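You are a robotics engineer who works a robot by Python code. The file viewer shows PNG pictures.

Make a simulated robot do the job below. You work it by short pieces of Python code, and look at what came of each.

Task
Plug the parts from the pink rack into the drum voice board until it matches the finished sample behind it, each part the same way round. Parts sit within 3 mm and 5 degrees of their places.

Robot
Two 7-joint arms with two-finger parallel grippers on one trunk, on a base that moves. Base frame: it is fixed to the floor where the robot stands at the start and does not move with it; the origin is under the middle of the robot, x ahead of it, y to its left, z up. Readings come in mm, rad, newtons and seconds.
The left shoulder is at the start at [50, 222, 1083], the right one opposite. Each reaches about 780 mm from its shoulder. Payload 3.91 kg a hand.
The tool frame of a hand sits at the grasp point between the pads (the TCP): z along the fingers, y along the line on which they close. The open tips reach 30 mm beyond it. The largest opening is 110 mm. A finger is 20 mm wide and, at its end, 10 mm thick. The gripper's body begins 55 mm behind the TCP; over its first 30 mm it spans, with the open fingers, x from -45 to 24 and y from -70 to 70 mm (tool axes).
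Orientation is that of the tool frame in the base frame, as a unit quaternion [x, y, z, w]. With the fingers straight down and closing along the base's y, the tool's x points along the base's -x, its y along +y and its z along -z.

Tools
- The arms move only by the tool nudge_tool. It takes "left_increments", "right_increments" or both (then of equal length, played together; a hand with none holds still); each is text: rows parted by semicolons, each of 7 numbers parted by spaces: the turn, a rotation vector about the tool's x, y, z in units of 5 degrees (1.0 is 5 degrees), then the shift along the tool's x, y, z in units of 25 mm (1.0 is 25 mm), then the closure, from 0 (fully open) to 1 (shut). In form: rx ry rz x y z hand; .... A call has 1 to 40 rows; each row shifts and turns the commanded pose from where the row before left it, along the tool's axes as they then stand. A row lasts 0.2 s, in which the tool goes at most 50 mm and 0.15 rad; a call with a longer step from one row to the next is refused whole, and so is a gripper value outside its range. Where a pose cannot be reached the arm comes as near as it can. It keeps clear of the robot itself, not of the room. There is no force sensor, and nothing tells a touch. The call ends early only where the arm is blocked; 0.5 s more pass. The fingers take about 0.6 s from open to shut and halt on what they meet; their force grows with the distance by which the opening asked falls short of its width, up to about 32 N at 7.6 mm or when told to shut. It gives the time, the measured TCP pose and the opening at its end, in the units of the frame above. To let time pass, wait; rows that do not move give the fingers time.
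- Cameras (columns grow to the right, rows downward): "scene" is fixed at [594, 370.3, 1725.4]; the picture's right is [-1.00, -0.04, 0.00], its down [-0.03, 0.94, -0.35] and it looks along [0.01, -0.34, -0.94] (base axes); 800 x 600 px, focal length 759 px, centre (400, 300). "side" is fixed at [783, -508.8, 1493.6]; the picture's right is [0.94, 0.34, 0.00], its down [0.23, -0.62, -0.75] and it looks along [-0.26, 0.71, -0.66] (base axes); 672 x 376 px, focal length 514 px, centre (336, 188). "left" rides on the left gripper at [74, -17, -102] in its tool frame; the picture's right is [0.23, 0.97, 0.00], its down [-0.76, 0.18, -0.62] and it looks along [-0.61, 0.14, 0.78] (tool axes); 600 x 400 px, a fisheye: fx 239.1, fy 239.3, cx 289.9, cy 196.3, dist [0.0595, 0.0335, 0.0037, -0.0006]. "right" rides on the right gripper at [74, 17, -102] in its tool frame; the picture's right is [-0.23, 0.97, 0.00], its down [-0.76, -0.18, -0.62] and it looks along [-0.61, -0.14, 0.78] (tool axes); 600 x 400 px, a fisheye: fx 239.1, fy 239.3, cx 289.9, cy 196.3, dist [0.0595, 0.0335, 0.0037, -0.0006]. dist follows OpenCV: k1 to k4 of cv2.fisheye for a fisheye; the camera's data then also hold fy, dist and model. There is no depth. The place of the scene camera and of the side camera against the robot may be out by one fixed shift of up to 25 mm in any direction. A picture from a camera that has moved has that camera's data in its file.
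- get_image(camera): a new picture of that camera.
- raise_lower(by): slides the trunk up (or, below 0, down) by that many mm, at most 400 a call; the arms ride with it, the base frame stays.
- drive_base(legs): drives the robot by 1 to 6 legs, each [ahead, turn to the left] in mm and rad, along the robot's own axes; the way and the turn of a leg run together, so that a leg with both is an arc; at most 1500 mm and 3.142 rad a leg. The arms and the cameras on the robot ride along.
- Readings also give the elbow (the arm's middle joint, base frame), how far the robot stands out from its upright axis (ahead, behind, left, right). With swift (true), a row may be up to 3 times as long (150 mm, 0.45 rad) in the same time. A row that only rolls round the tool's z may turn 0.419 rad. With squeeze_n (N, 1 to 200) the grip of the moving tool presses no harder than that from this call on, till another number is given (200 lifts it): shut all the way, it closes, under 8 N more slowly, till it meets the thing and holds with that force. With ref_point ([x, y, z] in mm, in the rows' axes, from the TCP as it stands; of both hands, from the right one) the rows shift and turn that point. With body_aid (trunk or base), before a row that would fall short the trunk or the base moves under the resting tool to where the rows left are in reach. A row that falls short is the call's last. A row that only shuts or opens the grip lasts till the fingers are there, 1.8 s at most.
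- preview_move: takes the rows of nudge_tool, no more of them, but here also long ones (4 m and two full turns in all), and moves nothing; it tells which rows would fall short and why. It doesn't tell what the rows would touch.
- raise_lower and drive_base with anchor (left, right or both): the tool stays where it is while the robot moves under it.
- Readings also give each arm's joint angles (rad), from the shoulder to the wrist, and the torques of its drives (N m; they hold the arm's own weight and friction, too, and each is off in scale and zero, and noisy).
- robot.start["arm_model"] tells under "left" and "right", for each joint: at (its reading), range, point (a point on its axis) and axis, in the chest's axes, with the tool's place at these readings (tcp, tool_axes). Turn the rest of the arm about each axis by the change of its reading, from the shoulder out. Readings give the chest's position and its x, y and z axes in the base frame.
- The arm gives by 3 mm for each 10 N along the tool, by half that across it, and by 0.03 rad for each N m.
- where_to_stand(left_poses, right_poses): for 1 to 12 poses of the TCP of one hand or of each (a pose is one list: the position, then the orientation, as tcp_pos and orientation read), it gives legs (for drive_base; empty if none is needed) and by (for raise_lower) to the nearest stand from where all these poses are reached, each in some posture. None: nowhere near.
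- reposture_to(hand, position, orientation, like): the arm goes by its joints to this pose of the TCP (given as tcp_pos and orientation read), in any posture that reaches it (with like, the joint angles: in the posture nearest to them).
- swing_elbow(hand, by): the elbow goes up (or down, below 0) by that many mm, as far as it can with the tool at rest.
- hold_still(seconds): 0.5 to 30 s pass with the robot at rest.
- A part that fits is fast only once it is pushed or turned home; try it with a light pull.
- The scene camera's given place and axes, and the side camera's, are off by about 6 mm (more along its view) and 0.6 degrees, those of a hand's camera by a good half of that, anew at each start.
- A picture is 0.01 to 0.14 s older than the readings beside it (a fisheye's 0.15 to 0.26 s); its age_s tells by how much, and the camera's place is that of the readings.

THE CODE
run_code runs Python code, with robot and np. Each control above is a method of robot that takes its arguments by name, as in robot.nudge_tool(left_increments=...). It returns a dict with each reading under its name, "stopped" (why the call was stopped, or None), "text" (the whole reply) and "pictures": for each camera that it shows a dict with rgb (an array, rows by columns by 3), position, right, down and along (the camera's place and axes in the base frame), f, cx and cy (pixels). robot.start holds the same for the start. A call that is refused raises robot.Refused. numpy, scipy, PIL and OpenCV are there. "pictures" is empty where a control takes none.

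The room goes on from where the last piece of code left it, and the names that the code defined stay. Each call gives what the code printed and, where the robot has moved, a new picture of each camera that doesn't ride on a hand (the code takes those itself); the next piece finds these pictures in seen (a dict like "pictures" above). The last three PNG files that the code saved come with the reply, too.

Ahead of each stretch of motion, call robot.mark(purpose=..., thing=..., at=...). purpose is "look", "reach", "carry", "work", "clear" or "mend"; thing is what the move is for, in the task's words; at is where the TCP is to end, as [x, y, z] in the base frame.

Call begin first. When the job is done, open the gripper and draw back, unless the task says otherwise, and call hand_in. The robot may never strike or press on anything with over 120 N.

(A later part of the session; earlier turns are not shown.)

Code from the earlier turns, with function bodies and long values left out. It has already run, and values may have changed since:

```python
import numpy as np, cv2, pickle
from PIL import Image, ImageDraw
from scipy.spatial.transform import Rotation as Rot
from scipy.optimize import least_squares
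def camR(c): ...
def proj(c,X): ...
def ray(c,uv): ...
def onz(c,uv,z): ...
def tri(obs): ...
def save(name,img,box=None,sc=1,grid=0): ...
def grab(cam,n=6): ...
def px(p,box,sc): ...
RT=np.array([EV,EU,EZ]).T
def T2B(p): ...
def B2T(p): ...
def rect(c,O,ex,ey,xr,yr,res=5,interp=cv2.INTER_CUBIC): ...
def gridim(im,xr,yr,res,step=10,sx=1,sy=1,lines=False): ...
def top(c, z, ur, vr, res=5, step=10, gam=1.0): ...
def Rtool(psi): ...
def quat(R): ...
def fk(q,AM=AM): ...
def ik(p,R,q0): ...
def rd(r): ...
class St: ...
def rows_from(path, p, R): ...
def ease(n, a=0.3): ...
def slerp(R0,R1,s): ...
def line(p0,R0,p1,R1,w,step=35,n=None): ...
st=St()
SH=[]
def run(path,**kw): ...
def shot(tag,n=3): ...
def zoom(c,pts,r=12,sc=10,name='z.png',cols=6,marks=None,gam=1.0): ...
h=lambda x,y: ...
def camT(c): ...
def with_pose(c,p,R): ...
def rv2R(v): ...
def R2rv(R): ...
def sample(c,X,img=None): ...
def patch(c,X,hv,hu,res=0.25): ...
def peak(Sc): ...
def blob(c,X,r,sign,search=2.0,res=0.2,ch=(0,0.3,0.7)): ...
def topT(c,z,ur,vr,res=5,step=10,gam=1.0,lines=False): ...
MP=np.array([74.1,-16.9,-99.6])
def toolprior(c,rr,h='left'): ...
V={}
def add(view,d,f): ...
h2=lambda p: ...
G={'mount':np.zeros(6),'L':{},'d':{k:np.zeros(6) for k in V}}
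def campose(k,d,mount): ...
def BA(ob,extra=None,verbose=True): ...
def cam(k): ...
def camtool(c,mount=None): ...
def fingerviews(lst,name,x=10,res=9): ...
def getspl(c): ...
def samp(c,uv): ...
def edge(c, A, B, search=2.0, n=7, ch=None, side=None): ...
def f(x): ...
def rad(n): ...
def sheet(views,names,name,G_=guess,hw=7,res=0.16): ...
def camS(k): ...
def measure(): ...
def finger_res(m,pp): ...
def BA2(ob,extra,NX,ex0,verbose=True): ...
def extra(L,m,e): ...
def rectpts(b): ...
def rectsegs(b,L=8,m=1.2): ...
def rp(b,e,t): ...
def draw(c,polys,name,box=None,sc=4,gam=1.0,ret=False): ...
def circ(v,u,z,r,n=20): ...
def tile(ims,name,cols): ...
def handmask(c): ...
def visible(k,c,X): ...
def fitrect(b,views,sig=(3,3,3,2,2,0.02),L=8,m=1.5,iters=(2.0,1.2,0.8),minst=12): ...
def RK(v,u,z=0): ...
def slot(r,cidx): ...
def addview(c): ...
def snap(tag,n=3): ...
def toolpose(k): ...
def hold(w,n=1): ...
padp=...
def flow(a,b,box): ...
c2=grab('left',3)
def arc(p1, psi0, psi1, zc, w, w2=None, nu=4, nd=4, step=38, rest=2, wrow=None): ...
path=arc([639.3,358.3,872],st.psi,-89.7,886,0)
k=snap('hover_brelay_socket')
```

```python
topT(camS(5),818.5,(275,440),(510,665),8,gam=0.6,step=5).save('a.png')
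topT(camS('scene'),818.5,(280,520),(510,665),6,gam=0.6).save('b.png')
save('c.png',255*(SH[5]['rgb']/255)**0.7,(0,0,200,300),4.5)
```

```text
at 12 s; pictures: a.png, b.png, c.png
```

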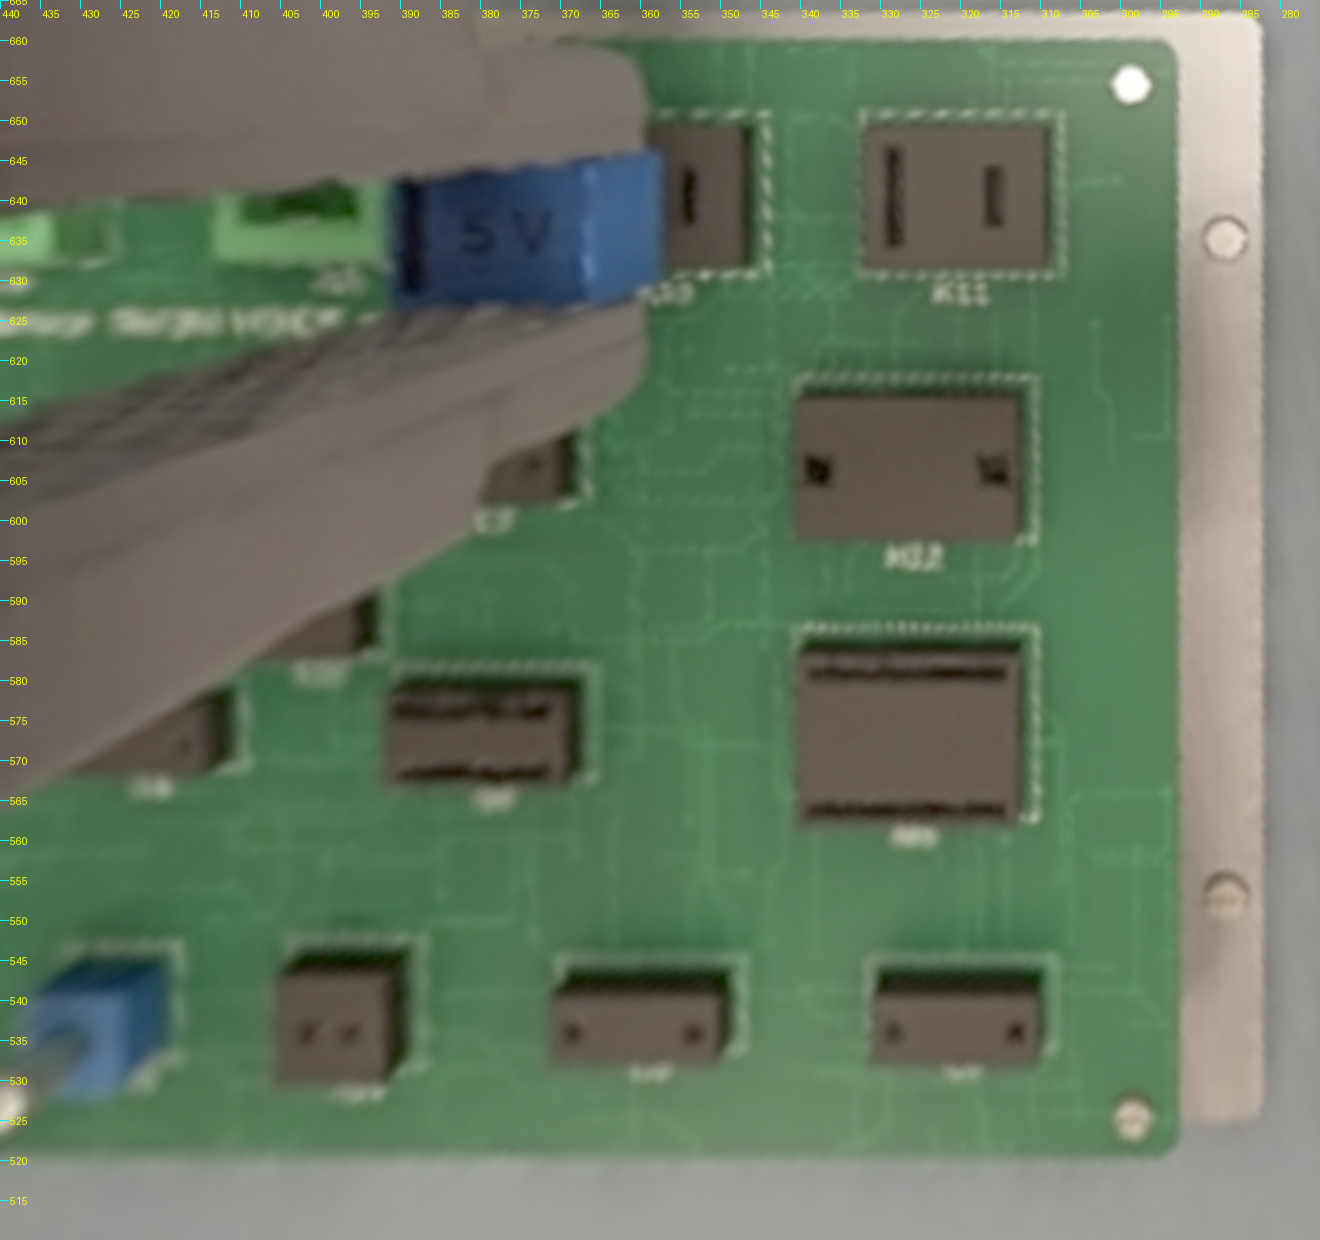

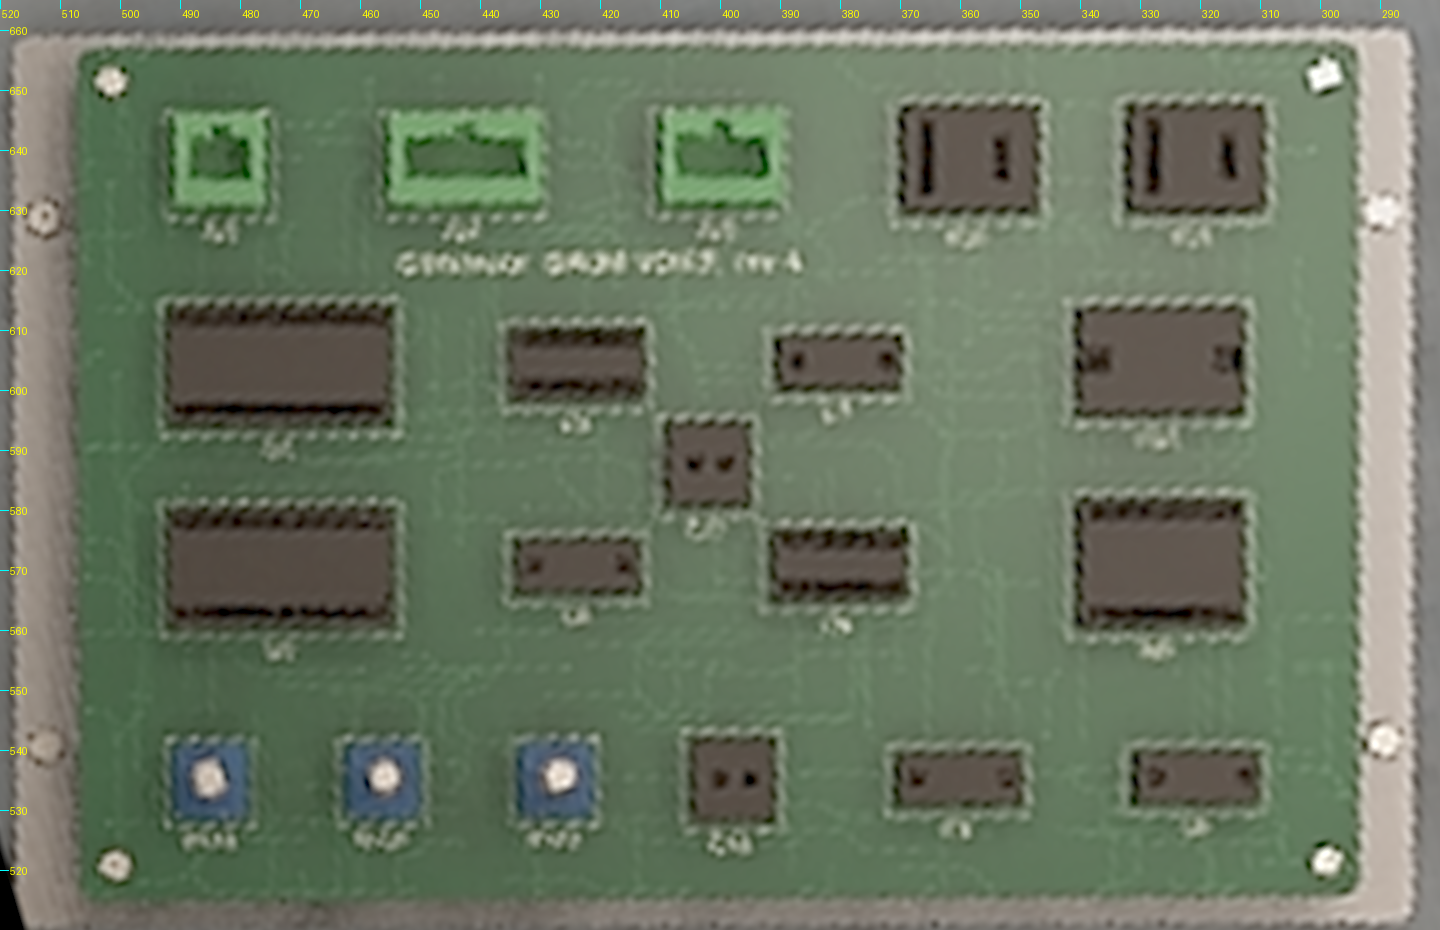

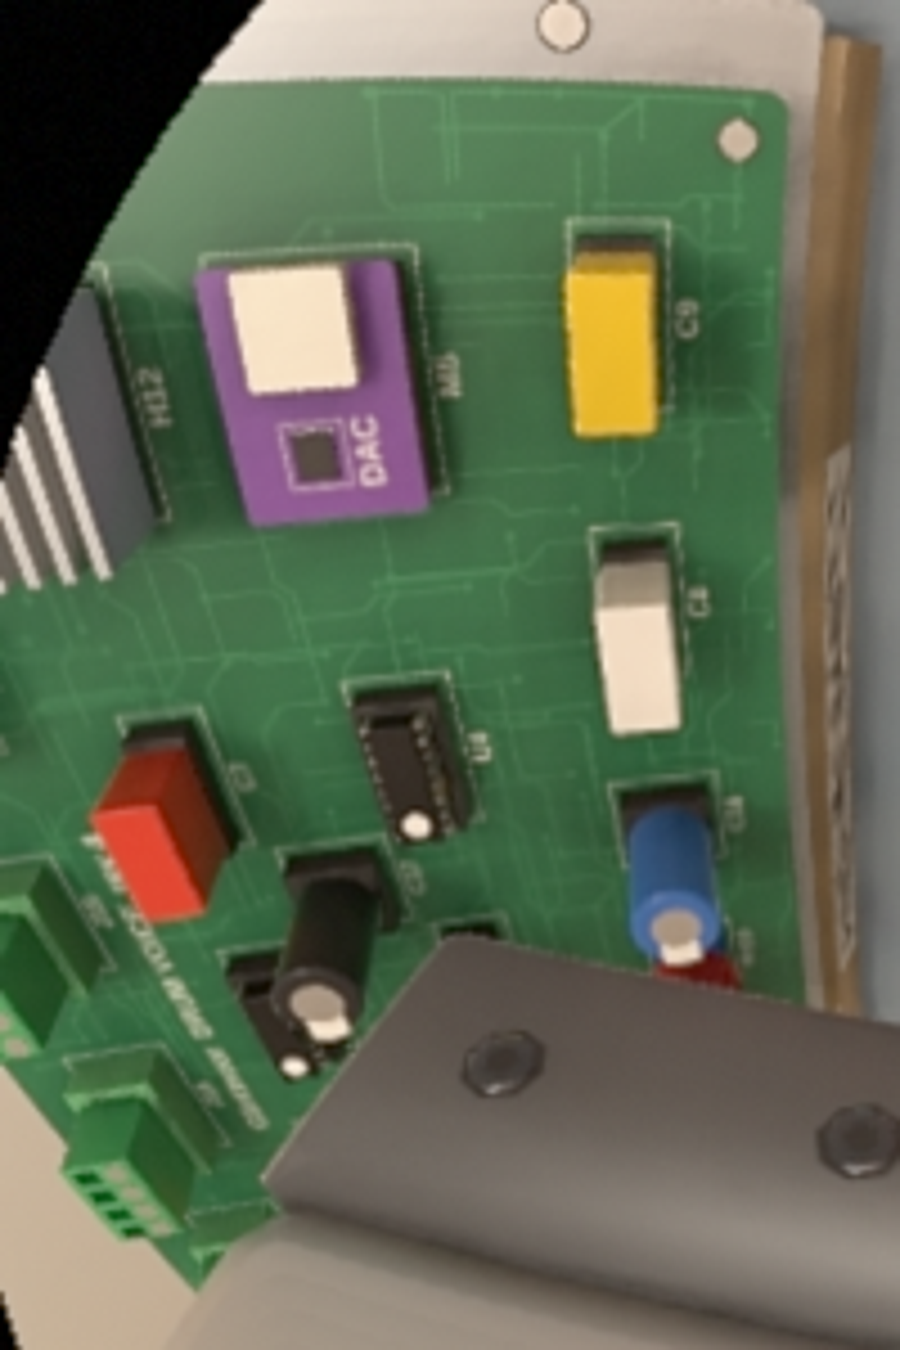

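```python
lib8=r'''
from scipy.signal import fftconvolve
from scipy.ndimage import gaussian_filter
OB={}   # name -> dict(x=[v,u,z,lv,lu,yaw], kind, ...)
MEAS={} # view -> list of (name,a,b,px,py,nx,ny,sigma)
CONS=[] # ({(name,i):coef},target,sigma)
def obj(n,x,kind,sig=(3,3,3,1.5,1.5,0.02),**kw):
    x=np.array(list(x)+[0]*(6-len(x)),float); OB[n]=dict(x=x,x0=x.copy(),kind=kind,sig=np.array(sig,float),**kw)
def opt(x,a,b):
    x=np.atleast_2d(x); c,s=np.cos(x[:,5]),np.sin(x[:,5]); A=a*x[:,3]; B=b*x[:,4]
    return np.c_[x[:,0]+c*A-s*B,x[:,1]+s*A+c*B,x[:,2]+0*A]
def blocked(cp,X,boxes,own=None,m=0.9):
    X=np.atleast_2d(X); d=cp-X
    for n,(lo,hi) in boxes.items():
        if n==own: continue
        if hi[2]<X[:,2].min()+0.6: continue
        l=lo-[m,m,0]; h_=hi+[m,m,0.3]
        with np.errstate(divide='ignore',invalid='ignore'):
            t0=(l-X)/d; t1=(h_-X)/d
        tn=np.minimum(t0,t1).max(1); tf=np.maximum(t0,t1).min(1)
        if ((tn<tf)&(tf>0)&(tn<1)).any(): return True
    return False
def seeable(k,c,X,own):
    if not visible(k,c,X): return False
    return not blocked(c['position'],np.array(X),V[k].get('boxes',{}),own)
def mmpx(c,X):
    q=proj(c,[X,X+[1,0,0],X+[0,1,0]]); return 1/np.linalg.norm(q[1]-q[0]),1/np.linalg.norm(q[2]-q[0])
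def match(c,cr,X,Xr,hv,hu,search=1.6,res=0.2):
    A=patch(cr,Xr,hv,hu,res).mean(2); n=int(search/res); B=patch(c,X,(A.shape[0]//2+n)*res+1e-6,(A.shape[1]//2+n)*res+1e-6,res).mean(2)
    sa=np.array(mmpx(cr,Xr)); sb=np.array(mmpx(c,X)); s=np.maximum(sa,sb)*0.8
    A=gaussian_filter(A,np.sqrt(s**2-(0.7*sa)**2)/res,mode='nearest'); B=gaussian_filter(B,np.sqrt(s**2-(0.7*sb)**2)/res,mode='nearest')
    pk=peak(cv2.matchTemplate(np.float32(B),np.float32(A),cv2.TM_CCOEFF_NORMED))
    if pk is None: return None
    return proj(c,np.asarray(X)+[-pk[0]*res,-pk[1]*res,0])[0],pk[2]
def blobs(c,X,r,modes,search,res=0.2,ry=None):
    ry=ry or r; nv=int((r+1.2)/res); nu=int((ry+1.2)/res); A,B=np.meshgrid(np.arange(-nv,nv+1)*res,np.arange(-nu,nu+1)*res,indexing='ij')
    D=np.hypot(A,B)-r if ry==r else np.maximum(abs(A)-r,abs(B)-ry)
    ins=np.clip(-D/0.6+.5,0,1); ring=np.clip((1.2-D)/0.4,0,1)-ins; K=ins/ins.sum()-ring/ring.sum()
    Pt=patch(c,X,nv*res+search+1e-6,nu*res+search+1e-6,res); best=None
    for ch in modes:
        pk=peak(fftconvolve(Pt@np.array(ch,float),K,'valid'))
        if pk and (best is None or pk[2]>best[2]): best=pk
    if best is None: return None
    return proj(c,np.asarray(X)+[-best[0]*res,-best[1]*res,0])[0],best[2]
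def meas(k,srch=1.0,maxmm=1.9):
    c=camS(k); out=[]; state=V[k]['state']
    for n,o in OB.items():
        if not o.get('when',lambda s:True)(state): continue
        if 'views' in o and k not in o['views']: continue
        x=o['x']; X=x[:3]; own=o.get('own'); kind=o['kind']
        if isinstance(k,int) and kind!='rect' and not visible(k,c,[X]): continue
        if kind=='rect':
            L=o.get('L',6); m=o.get('m',1.5)
            for e,(ax,sg) in enumerate([(0,1),(0,-1),(1,1),(1,-1)]):
                if e in o.get('skip',()): continue
                l=x[4] if ax==0 else x[3]; ns=max(1,int((l-2*m)/L)); ts=np.linspace(-.5+m/l,.5-m/l,ns+1)
                for i in range(ns):
                    ab=lambda t:(sg*.5,t) if ax==0 else (t,sg*.5)
                    A,B=opt(x,*ab(ts[i]))[0],opt(x,*ab(ts[i+1]))[0]
                    if not seeable(k,c,[A,B],own): continue
                    sc=mmpx(c,A)[ax]
                    if sc>maxmm: continue
                    side=np.zeros(3); side[ax]=sg
                    if o.get('far') and (c['position']-A)@side>0: continue
                    r=edge(c,A,B,srch,ch=o.get('ch'),side=side)
                    if r and r[2]>o.get('minst',8): out.append((n,*ab((ts[i]+ts[i+1])/2),*r[0],*r[1],o.get('sg',0.25)))
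            continue
        sc=max(mmpx(c,X))
        if sc>o.get('maxmm',maxmm): continue
        hv=o['r']; hu=o.get('ry') or hv
        if not seeable(k,c,[X+[a*hv,b*hu,0] for a,b in[(1,1),(1,-1),(-1,1),(-1,-1),(0,0)]],own): continue
        if kind=='blob':
            r=blobs(c,X,hv,o['modes'],max(0.9,srch*sc),ry=o.get('ry'))
            if not r or r[1]<o.get('minst',8): continue
        else:
            if k==o['ref']: r=(o['uv'],1)
            else:
                cr=camS(o['ref']); r=match(c,cr,X,onz(cr,o['uv'],X[2])[0],hv,hu,max(0.9,srch*sc))
            if not r or r[1]<0.75: continue
        sg=o.get('sg',0.15); out+=[(n,0,0,*r[0],1,0,sg),(n,0,0,*r[0],0,1,sg)]
    MEAS[k]=out; return out
def pack(k):
    m=MEAS[k]; return [q[0] for q in m],np.array([q[1:] for q in m],float)
def resid(c,Xo,A): return ((proj(c,opt(Xo,A[:,0],A[:,1]))-A[:,2:4])*A[:,4:6]).sum(1)/A[:,6]
def vsig(k):
    if 'vs' in V[k]: return V[k]['vs']
    if 'prior' in V[k]: return np.array([.5,.5,.5,1.3,1.3,1.3])
    return np.array([20,20,20,12,12,12.]) if k in('scene','side') else np.array([4,4,4,6,6,6.])
def pnp(k,searches=(2.5,1.2,0.8),verbose=True):
    for sr in searches:
        meas(k,sr); ns,A=pack(k); Xo=np.array([OB[n]['x'] for n in ns])
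        def f(d):
            e=resid(campose(k,d,G['mount']),Xo,A); return np.r_[e/(1+(e/1.5)**2)**.35,d/vsig(k)]
        s=least_squares(f,G['d'][k],method='lm'); G['d'][k]=s.x
    e=resid(cam(k),Xo,A)*A[:,6]; p,R=toolpose(k); rr=V[k]['rd']; sd=np.sqrt(np.diag(np.linalg.inv(s.jac.T@s.jac)))
    if verbose: print('view',k,V[k]['tag'],'n',len(e),'med px %.2f'%np.median(abs(e)),'tool',p.round(2),'-cmd',(p-B2T(rr['cmd_p'])).round(2),'rot-cmd',np.rad2deg(R2rv(R@(RT.T@rr['cmd_R']).T)).round(2),'-read',G['d'][k][:3].round(1),'sd',sd[:3].round(2))
    return p,R
def fullBA(ks,iters=4,verbose=True):
    ks=[k for k in ks if MEAS.get(k)]
    names=list(OB); oi={n:i for i,n in enumerate(names)}; n0=11; n1=n0+6*len(ks); N=n1+6*len(names)
    for it in range(iters):
        H=np.zeros((N,N)); g=np.zeros(N); XO=np.array([OB[n]['x'] for n in names]); cost=0
        def addrows(idx,J,e):
            np.add.at(g,idx,J*e[:,None]); np.add.at(H,(idx[:,:,None],idx[:,None,:]),J[:,:,None]*J[:,None,:])
        for j,k in enumerate(ks):
            ns,A=pack(k); ii=np.array([oi[n] for n in ns]); Xo=XO[ii]; d=G['d'][k]; m=G['mount']
            c=campose(k,d,m); e=resid(c,Xo,A); E=np.eye(6)*1e-4
            J=np.array([resid(campose(k,d,m+q),Xo,A)-e for q in E]+[resid(campose(k,d+q,m),Xo,A)-e for q in E]+[resid(c,Xo+q,A)-e for q in E]).T/1e-4
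            w=1/np.sqrt(1+(e/1.5)**2); cost+=((e*w)**2).sum()
            idx=np.c_[np.tile(np.arange(6),(len(e),1)),np.tile(n0+6*j+np.arange(6),(len(e),1)),n1+6*ii[:,None]+np.arange(6)]
            addrows(idx,J*w[:,None],e*w)
            s=vsig(k); sl=slice(n0+6*j,n0+6*j+6); H[sl,sl]+=np.diag(1/s**2); g[sl]+=d/s**2
        ff=lambda x:np.r_[finger_res(x[:6],x[6:]),x[:6]/np.array([3.5,3.5,3.5,6,6,6]),(x[6]-10)/1.,(x[7]+10)/1.,(x[6]+x[7])/0.4,x[8]/0.02,(x[9]-.3)/.6,x[10]/0.01]
        x=np.r_[G['mount'],G['pad']]; e=ff(x); J=np.array([ff(x+q)-e for q in np.eye(11)*1e-4]).T/1e-4; H[:11,:11]+=J.T@J; g[:11]+=J.T@e
        for n in names:
            sl=slice(n1+6*oi[n],n1+6*oi[n]+6); s=OB[n]['sig']; H[sl,sl]+=np.diag(1/s**2); g[sl]+=(OB[n]['x']-OB[n]['x0'])/s**2
        for co,t,s in CONS:
            idx=np.array([[n1+6*oi[n]+i for n,i in co]]); J=np.array([list(co.values())],float)/s
            addrows(idx,J,np.array([(sum(OB[n]['x'][i]*q for (n,i),q in co.items())-t)/s]))
        dx=-np.linalg.solve(H,g)
        G['mount']=G['mount']+dx[:6]; G['pad']=G['pad']+dx[6:11]
        for j,k in enumerate(ks): G['d'][k]=G['d'][k]+dx[n0+6*j:n0+6*j+6]
        for n in names: OB[n]['x']=OB[n]['x']+dx[n1+6*oi[n]:n1+6*oi[n]+6]
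    sd=np.sqrt(np.diag(np.linalg.inv(H)))
    for n in names: OB[n]['sd']=sd[n1+6*oi[n]:n1+6*oi[n]+6]
    if verbose:
        print('mount',G['mount'].round(2),sd[:6].round(2),'pad',G['pad'].round(2),'cost',round(cost),sum(len(MEAS[k]) for k in ks))
        for k in ks:
            ns,A=pack(k); e=resid(cam(k),np.array([OB[n]['x'] for n in ns]),A)*A[:,6]; s=''
            if isinstance(k,int):
                p,R=toolpose(k); rr=V[k]['rd']; s='-cmd %s %s'%((p-B2T(rr['cmd_p'])).round(2),np.rad2deg(R2rv(R@(RT.T@rr['cmd_R']).T)).round(2))
            print(k,len(e),'med %.2f'%np.median(abs(e)),G['d'][k].round(1),s)
def same(ns,i,s=0.02):
    for n in ns[1:]: CONS.append(({(ns[0],i):1,(n,i):-1},0,s))
def showfit(k,name,box=None,sc=4,gam=0.7,more=[],ret=False):
    c=camS(k); pl=[]
    for n in {q[0] for q in MEAS[k]}:
        o=OB[n]; pl.append(rectpts(o['x']) if o['kind']=='rect' else [o['x'][:3]])
    im=draw(c,pl+more,name,box,sc,gam,True); d=ImageDraw.Draw(im); box=box or (0,0)
    for q in MEAS[k]:
        x,y=(np.array(q[3:5])-box[:2]+.5)*sc; d.ellipse([x-1.5,y-1.5,x+1.5,y+1.5],fill=(255,0,255))
    if ret: return im
    im.save(name)
'''
open('lib8.py','w').write(lib8); exec(lib8)
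G['pad']=padp.copy()
yb=np.deg2rad(0.25); ZP=815.0; ZS=818.7; ZR=812.6
# sockets: centre (v,u), top size
SOCK={'t2':(638.3,483.4,16,16),'t4':(638.5,442.5,16,25),'t3':(638.6,399.7,16,21),'brelay':(638.8,358.3,18,23),'orelay':(638.9,320.7,18,23),
'bell':(604.0,473.2,20,38),'chipA':(604.3,424.0,12.3,22.5),'fred':(604.5,380.2,9.6,21),'sink':(604.8,326.7,18,28),'cblack':(587.8,402.0,14,14),
'kick':(570.3,473.2,20,38),'fblue':(570.6,423.8,9.6,21),'chipD':(570.8,380.2,12.3,22.5),'dac':(571.1,326.6,22,28),
'ky':(534.6,485.3,12,12),'kw':(534.8,456.3,12,12),'kr':(534.8,427.3,12,12),'cblue':(535.1,398.0,14,14),'fwhite':(535.3,359.9,9.6,21),'fyellow':(535.5,320.8,9.6,21)}
# parts: rack row/col, size (lv,lu), body height, flip
PART={'cblack':('A',0,10,10,20,1),'kw':('A',1,16,16,16,0),'chipA':('A',2,8.5,20,4.5,0),'fblue':('A',3,8.5,18,14,0),'fyellow':('A',4,8.5,18,14,0),
'kick':('B',0,16,36,4.8,1),'dac':('B',1,22,30,8,1),'fwhite':('B',2,8.5,18,14,0),'orelay':('B',3,15,19,15,1),'t4':('B',4,11,21,14,1),
'fred':('C',0,8.5,18,14,0),'brelay':('C',1,15,19,15,0),'t2':('C',2,11,11,14,0),'cblue':('C',3,10,10,20,0),'kr':('C',4,16,16,16,0),
'sink':('D',0,24,28,16,0),'t3':('D',1,11,16,14,0),'ky':('D',2,16,16,16,0),'bell':('D',3,16,36,4.8,0),'chipD':('D',4,8.5,20,4.5,0)}
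OB.clear(); CONS.clear(); MEAS.clear()
L=G['L']; WH=[(0,.3,.7)]; DK=[(-.33,-.33,-.33)]
inr=lambda n:(lambda s:s[n]=='rack'); free=lambda n:(lambda s:s[n]!='board')
obj('rack',[597.9,145.2,ZR,175.3,237.2,yb],'rect',L=14,m=6,far=False,sg=0.3)
obj('pcb',[587.0,399.9,ZP,141.5,213,yb],'rect',L=12,m=6,sg=0.3)
for i in range(4):
    obj('rs%d'%i,L['rs%d'%i],'blob',r=2.4,modes=WH+[(-1,0,0)],sg=.3,minst=15)
    obj('bs%d'%i,L['bs%d'%i],'blob',r=2.3,modes=WH,sg=.25,minst=12)
same(['rs%d'%i for i in range(4)],2); same(['bs%d'%i for i in range(4)],2)
for n,part,r_,md in [('bell','bell',1.6,WH),('kick','kick',1.6,WH),('chipA','chipA',1.5,WH),('chipD','chipD',1.5,WH),('dac','dac',2.5,[(-.5,0,-.5)]),('kr','kr',4.5,[(0,.5,.5)]),('ky','ky',4.5,[(-.4,-.3,.7),(0,0,1)]),('kw','kw',4.5,[(-.33,-.33,-.33)])]+[(n,n[:2],1.8,WH) for n in L if n[0]=='t']:
    obj('d_'+n,L[n],'blob',r=r_,modes=md,when=inr(part),own=part,minst=15,maxmm=1.7)
same(['d_bell','d_kick'],2); same(['d_chipA','d_chipD'],2); same(['d_kr','d_ky','d_kw'],2); same(['d_'+n for n in L if n[0]=='t'],2)
rk=OB['rack']['x'].copy(); rows_={'A':62.8,'B':20.93,'C':-20.93,'D':-62.8}
def slot(r,ci):
    x=OB['rack']['x']; s_=x[4]/238; return opt([x[0],x[1],x[2],1,1,x[5]],{'A':63,'B':21,'C':-21,'D':-63}[r]*s_,45*s_*(2-ci))[0]
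for n in ['brelay','orelay','fred','fwhite','fblue','fyellow','dac']:
    p=slot(*PART[n][:2]); hh=1.5 if n=='dac' else PART[n][4]
    obj('p_'+n,[p[0],p[1],ZR+hh,PART[n][2],PART[n][3],yb],'rect',when=inr(n),own=n,sg=.3)
for grp in(['p_brelay','p_orelay'],['p_fred','p_fwhite','p_fblue','p_fyellow']):
    for i in(2,3,4): same(grp,i)
blk=[n for n in SOCK if n[0] not in'tk' or n=='kick']
for n,(v,u,lv,lu) in SOCK.items():
    z=ZS if n in blk else (823 if n[0]=='t' else 821)
    obj('s_'+n,[v,u,z,lv,lu,yb],'rect',when=free(n),own='s_'+n,minst=6,sg=.25)
same(['s_'+n for n in blk],2); same(['s_t2','s_t3','s_t4'],2); same(['s_ky','s_kw','s_kr'],2); same(['pcb']+['s_'+n for n in SOCK],5,1e-5)
for grp in(['brelay','orelay'],['bell','kick'],['chipA','chipD'],['fred','fblue','fwhite','fyellow'],['cblack','cblue'],['ky','kw','kr']):
    for i in(3,4): same(['s_'+n for n in grp],i)
same(['s_t2','s_t3','s_t4'],3)
for i,n in enumerate(['kr','kw','ky']):
    obj('pot_'+n,L['pot%d'%i],'blob',r=2.8,modes=WH,when=free(n),own='s_'+n,sg=.3,minst=15)
    for j in(0,1): CONS.append(({('pot_'+n,j):1,('s_'+n,j):-1},0,0.03))
same(['pot_kr','pot_kw','pot_ky'],2)
for n,half,r_,ry in [('fred',7.5,.9,None),('fblue',7.5,.9,None),('fwhite',7.5,.9,None),('fyellow',7.5,.9,None),('cblack',2.5,.9,None),('cblue',2.5,.9,None),('sink',11,1.7,None),('brelay',6.1,(3.7,6.2),1.0),('orelay',6.1,(3.7,6.2),1.0)]:
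    x=OB['s_'+n]['x']
    for j,sg in enumerate((-1,1)):
        obj('h_%s%d'%(n,j),[x[0],x[1]+sg*half,ZS],'blob',r=r_[j] if ry else r_,ry=ry,modes=DK,when=free(n),own='s_'+n,sg=.3,minst=3)
        CONS.append(({('h_%s%d'%(n,j),2):1,('s_'+n,2):-1},0,0.05))
def rackpos(n):
    if n in('kr','kw','ky'): return np.r_[OB['d_'+n]['x'][:2],OB['rack']['x'][2]]
    return slot(*PART[n][:2])
def boxes_for(state,held=None):
    bx={}
    for n,P_ in PART.items():
        x=OB['s_'+n]['x']; hs=np.array([x[3]/2,x[4]/2,0])
        bx['s_'+n]=(np.r_[x[:2],ZP]-hs,x[:3]+hs+[0,0,9.5 if n in('kr','kw','ky') else 0])
        hs=np.array([P_[2]/2,P_[3]/2,0])
        if state[n]=='rack': p=rackpos(n)
        elif state[n]=='board': p=x[:3]
        elif held is not None: p=held
        else: continue
        bx[n]=(p-hs,p+hs+[0,0,P_[4]])
    return bx
STATE={n:'rack' for n in PART}
for k in V:
    V[k]['state']=dict(STATE)
    if k in(4,5): V[k]['state']['brelay']='hand'
    V[k]['boxes']=boxes_for(V[k]['state'],toolpose(k)[0]-[0,0,35.3] if k in(4,5) else None)
for k in(1,2,3): V[k]['vs']=np.array([.7,.7,1.5,1.5,1.5,3])
for k in (4,5): pnp(k,(4,2,1))
ks=['scene',0,1,2,3,4,5]
for sr in (1.5,1.0,0.8):
    for k in ks: meas(k,sr)
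    fullBA(ks,3,sr==0.8)
for n,o in OB.items(): print(n,o['x'][:5].round(2),round(np.rad2deg(o['x'][5]),2),o['sd'][:3].round(2),sum(q[0]==n for k in ks for q in MEAS[k]))
showfit(5,'a.png',(230,0,500,260),5); showfit(4,'b.png',(120,0,450,240),4.2); showfit('scene','c.png',(225,360,425,600),5)
```

```text
view 4 grip_brelay n 64 med px 0.11 tool [576.24 189.36 847.92] -cmd [-0.86 -0.84 -0.38] rot-cmd [-0.   -0.09  0.27] -read [-0.2 -0.5 -0.7] sd [0.04 0.04 0.06]
view 5 hover_brelay_socket n 120 med px 0.31 tool [637.44 358.99 870.65] -cmd [-1.86  0.69 -1.35] rot-cmd [0.09 0.07 0.3 ] -read [-2.1  0.8 -1.7] sd [0.08 0.09 0.16]
mount [-3.96  4.41  2.99 -2.44 -0.5   2.28] [0.24 0.14 0.22 0.72 0.96 0.82] pad [ 9.78 -9.65  0.01  0.81 -0.  ] cost 340 1120
scene 396 med 0.07 [ -6.  -20.2  -4.4  -0.9   6.7   6.8] 
0 234 med 0.11 [-0.2 -0.  -0.   0.2 -0.1 -1.3] -cmd [-0.26 -0.3  -0.17] [ 0.   -0.05  0.1 ]
1 154 med 0.15 [ 0.3  0.4  0.3  1.8 -0.9 -3.9] -cmd [-0.77 -0.56  1.28] [ 0.17  0.   -0.3 ]
2 79 med 0.04 [ 0.3  1.   0.4 -1.3 -1.3  1.4] -cmd [-0.17 -0.34 -0.01] [ 0.06 -0.02  0.02]
3 67 med 0.05 [ 0.3 -0.8  2.2 -0.6  0.6  1.7] -cmd [-0.94 -0.86  2.72] [-0.   -0.04  0.26]
4 64 med 0.04 [-0.1 -0.3  0.3  0.6  1.2  1.1] -cmd [-0.73 -0.58  0.61] [-0.03 -0.16  0.26]
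5 126 med 0.11 [-1.  -0.2 -0.6 -0.7 -0.2  0.3] -cmd [-0.77 -0.24 -0.3 ] [-0.    0.01  0.12]
rack [598.13 145.63 813.76 175.04 236.77] 0.15 [0.23 0.27 0.3 ] 197
pcb [587.55 400.6  814.07 143.35 216.13] 0.14 [0.25 0.31 0.31] 117
rs0 [680.11  32.89 814.39   0.     0.  ] 0.0 [0.52 0.6  0.41] 2
bs0 [653.51 298.62 815.94   0.     0.  ] 0.0 [0.27 0.29 0.42] 4
rs1 [517.09  33.04 814.39   0.     0.  ] 0.0 [0.42 0.49 0.41] 4
bs1 [522.26 298.37 815.94   0.     0.  ] 0.0 [0.3  0.29 0.42] 8
rs2 [516.59 257.57 814.39   0.     0.  ] 0.0 [0.34 0.3  0.41] 6
bs2 [521.66 500.83 815.94   0.     0.  ] 0.0 [0.43 0.48 0.42] 2
rs3 [679.33 258.   814.39   0.     0.  ] 0.0 [0.34 0.36 0.41] 6
bs3 [652.84 501.41 815.94   0.     0.  ] 0.0 [0.44 0.49 0.42] 2
d_bell [535.66 114.72 818.57   0.     0.  ] 0.0 [0.26 0.27 0.34] 12
d_kick [618.82 221.02 818.57   0.     0.  ] 0.0 [0.23 0.26 0.34] 6
d_chipA [660.51 151.92 818.78   0.     0.  ] 0.0 [0.28 0.27 0.41] 10
d_chipD [535.68  62.39 818.78   0.     0.  ] 0.0 [0.32 0.37 0.41] 4
d_dac [617.89 183.14 815.29   0.     0.  ] 0.0 [0.23 0.27 0.4 ] 10
d_kr [575.86  62.58 829.76   0.     0.  ] 0.0 [0.31 0.36 0.36] 4
d_ky [538.54 154.88 829.76   0.     0.  ] 0.0 [0.25 0.26 0.36] 12
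d_kw [658.04 199.89 829.76   0.     0.  ] 0.0 [0.27 0.29 0.36] 6
d_t2a [574.29 142.98 827.68   0.     0.  ] 0.0 [0.23 0.25 0.31] 12
d_t2b [574.28 148.11 827.68   0.     0.  ] 0.0 [0.23 0.25 0.31] 12
d_t30 [532.57 185.01 827.68   0.     0.  ] 0.0 [0.23 0.25 0.31] 12
d_t31 [532.49 190.15 827.68   0.     0.  ] 0.0 [0.23 0.25 0.31] 10
d_t32 [532.51 195.18 827.67   0.     0.  ] 0.0 [0.23 0.25 0.31] 10
d_t40 [622.14  48.43 827.68   0.     0.  ] 0.0 [0.33 0.37 0.31] 4
d_t41 [622.22  53.57 827.68   0.     0.  ] 0.0 [0.32 0.37 0.31] 4
d_t42 [621.99  58.5  827.68   0.     0.  ] 0.0 [0.32 0.36 0.31] 4
d_t43 [621.89  63.87 827.68   0.     0.  ] 0.0 [0.33 0.36 0.31] 4
p_brelay [577.18 189.75 828.68  14.84  19.09] -0.05 [0.22 0.28 0.42] 29
p_orelay [619.03 101.4  828.68  14.84  19.09] 0.06 [0.29 0.31 0.42] 16
p_fred [577.16 234.78 827.58   8.87  17.63] 0.36 [0.22 0.28 0.35] 30
p_fwhite [618.9  145.68 827.58   8.87  17.63] 0.65 [0.24 0.26 0.35] 36
p_fblue [660.91 101.13 827.58   8.87  17.63] 0.19 [0.33 0.38 0.35] 13
p_fyellow [660.91  56.32 827.58   8.87  17.63] 0.17 [0.34 0.43 0.35] 11
p_dac [618.84 190.45 814.68  22.13  30.63] 0.21 [0.23 0.25 0.35] 75
s_t2 [638.9  483.27 821.31  15.38  14.64] 0.14 [0.38 0.41 0.66] 6
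s_t4 [639.25 442.59 821.31  15.38  24.44] 0.14 [0.3  0.37 0.66] 12
s_t3 [639.45 399.01 821.31  15.38  20.88] 0.14 [0.28 0.35 0.66] 10
s_brelay [639.05 358.06 817.92  19.16  23.85] 0.14 [0.26 0.31 0.29] 18
s_orelay [639.6  320.31 817.91  19.16  23.85] 0.14 [0.24 0.27 0.29] 28
s_bell [604.69 473.32 817.92  20.84  38.63] 0.14 [0.31 0.4  0.29] 14
s_chipA [604.85 423.8  817.92  12.46  23.29] 0.14 [0.29 0.38 0.29] 11
s_fred [605.19 380.08 817.92   9.8   22.01] 0.14 [0.26 0.36 0.29] 20
s_sink [605.13 326.36 817.92  18.27  29.35] 0.14 [0.22 0.28 0.29] 44
s_cblack [588.22 401.86 817.92  14.68  14.94] 0.14 [0.31 0.36 0.29] 6
s_kick [571.02 473.21 817.92  20.84  38.63] 0.14 [0.31 0.4  0.29] 22
s_fblue [571.23 423.65 817.92   9.8   22.01] 0.14 [0.28 0.38 0.29] 14
s_chipD [571.32 380.26 817.92  12.46  23.29] 0.14 [0.25 0.34 0.29] 25
s_dac [571.5  325.97 817.92  21.75  29.54] 0.14 [0.23 0.26 0.29] 53
s_ky [535.49 485.44 821.59  13.94  12.45] 0.14 [0.36 0.42 0.4 ] 6
s_kw [535.84 456.2  821.59  13.94  12.45] 0.14 [0.34 0.41 0.4 ] 6
s_kr [535.8  427.42 821.59  13.93  12.45] 0.14 [0.3  0.36 0.39] 10
s_cblue [535.52 397.85 817.92  14.68  14.94] 0.14 [0.3  0.35 0.29] 9
s_fwhite [535.68 360.04 817.92   9.8   22.01] 0.14 [0.25 0.31 0.29] 30
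s_fyellow [535.78 320.2  817.92   9.8   22.01] 0.14 [0.24 0.28 0.29] 30
pot_kr [535.8  427.42 830.1    0.     0.  ] 0.0 [0.31 0.36 0.46] 4
pot_kw [535.84 456.2  830.1    0.     0.  ] 0.0 [0.34 0.41 0.46] 2
pot_ky [535.48 485.44 830.1    0.     0.  ] 0.0 [0.36 0.42 0.46] 2
h_fred0 [606.16 371.99 817.92   0.     0.  ] 0.0 [0.43 0.45 0.3 ] 2
h_fred1 [605.46 386.91 817.92   0.     0.  ] 0.0 [0.43 0.45 0.3 ] 2
h_fblue0 [571.12 415.87 817.92   0.     0.  ] 0.0 [0.43 0.46 0.3 ] 2
h_fblue1 [571.16 430.64 817.92   0.     0.  ] 0.0 [0.44 0.46 0.3 ] 2
h_fwhite0 [534.81 353.05 817.92   0.     0.  ] 0.0 [0.39 0.38 0.3 ] 2
h_fwhite1 [535.13 367.89 817.92   0.     0.  ] 0.0 [0.35 0.42 0.3 ] 4
h_fyellow0 [535.12 312.83 817.92   0.     0.  ] 0.0 [0.36 0.33 0.3 ] 2
h_fyellow1 [535.19 328.17 817.92   0.     0.  ] 0.0 [0.36 0.33 0.3 ] 4
h_cblack0 [588.18 399.01 817.92   0.     0.  ] 0.0 [0.43 0.45 0.3 ] 2
h_cblack1 [588.24 404.3  817.92   0.     0.  ] 0.0 [0.43 0.45 0.3 ] 2
h_cblue0 [535.46 395.09 817.93   0.     0.  ] 0.0 [0.37 0.44 0.3 ] 4
h_cblue1 [534.89 401.31 817.92   0.     0.  ] 0.0 [0.43 0.46 0.3 ] 2
h_sink0 [604.96 315.64 817.92   0.     0.  ] 0.0 [0.3  0.32 0.3 ] 2
h_sink1 [605.14 337.55 817.92   0.     0.  ] 0.0 [0.31 0.34 0.3 ] 2
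h_brelay0 [639.18 352.75 817.92   0.     0.  ] 0.0 [0.43 0.45 0.3 ] 2
h_brelay1 [639.3  365.23 817.92   0.     0.  ] 0.0 [0.43 0.45 0.3 ] 2
h_orelay0 [639.55 315.83 817.92   0.     0.  ] 0.0 [0.29 0.31 0.3 ] 4
h_orelay1 [639.48 327.4  817.91   0.     0.  ] 0.0 [0.43 0.44 0.3 ] 2
at 12 s; pictures: a.png, b.png, c.png
```

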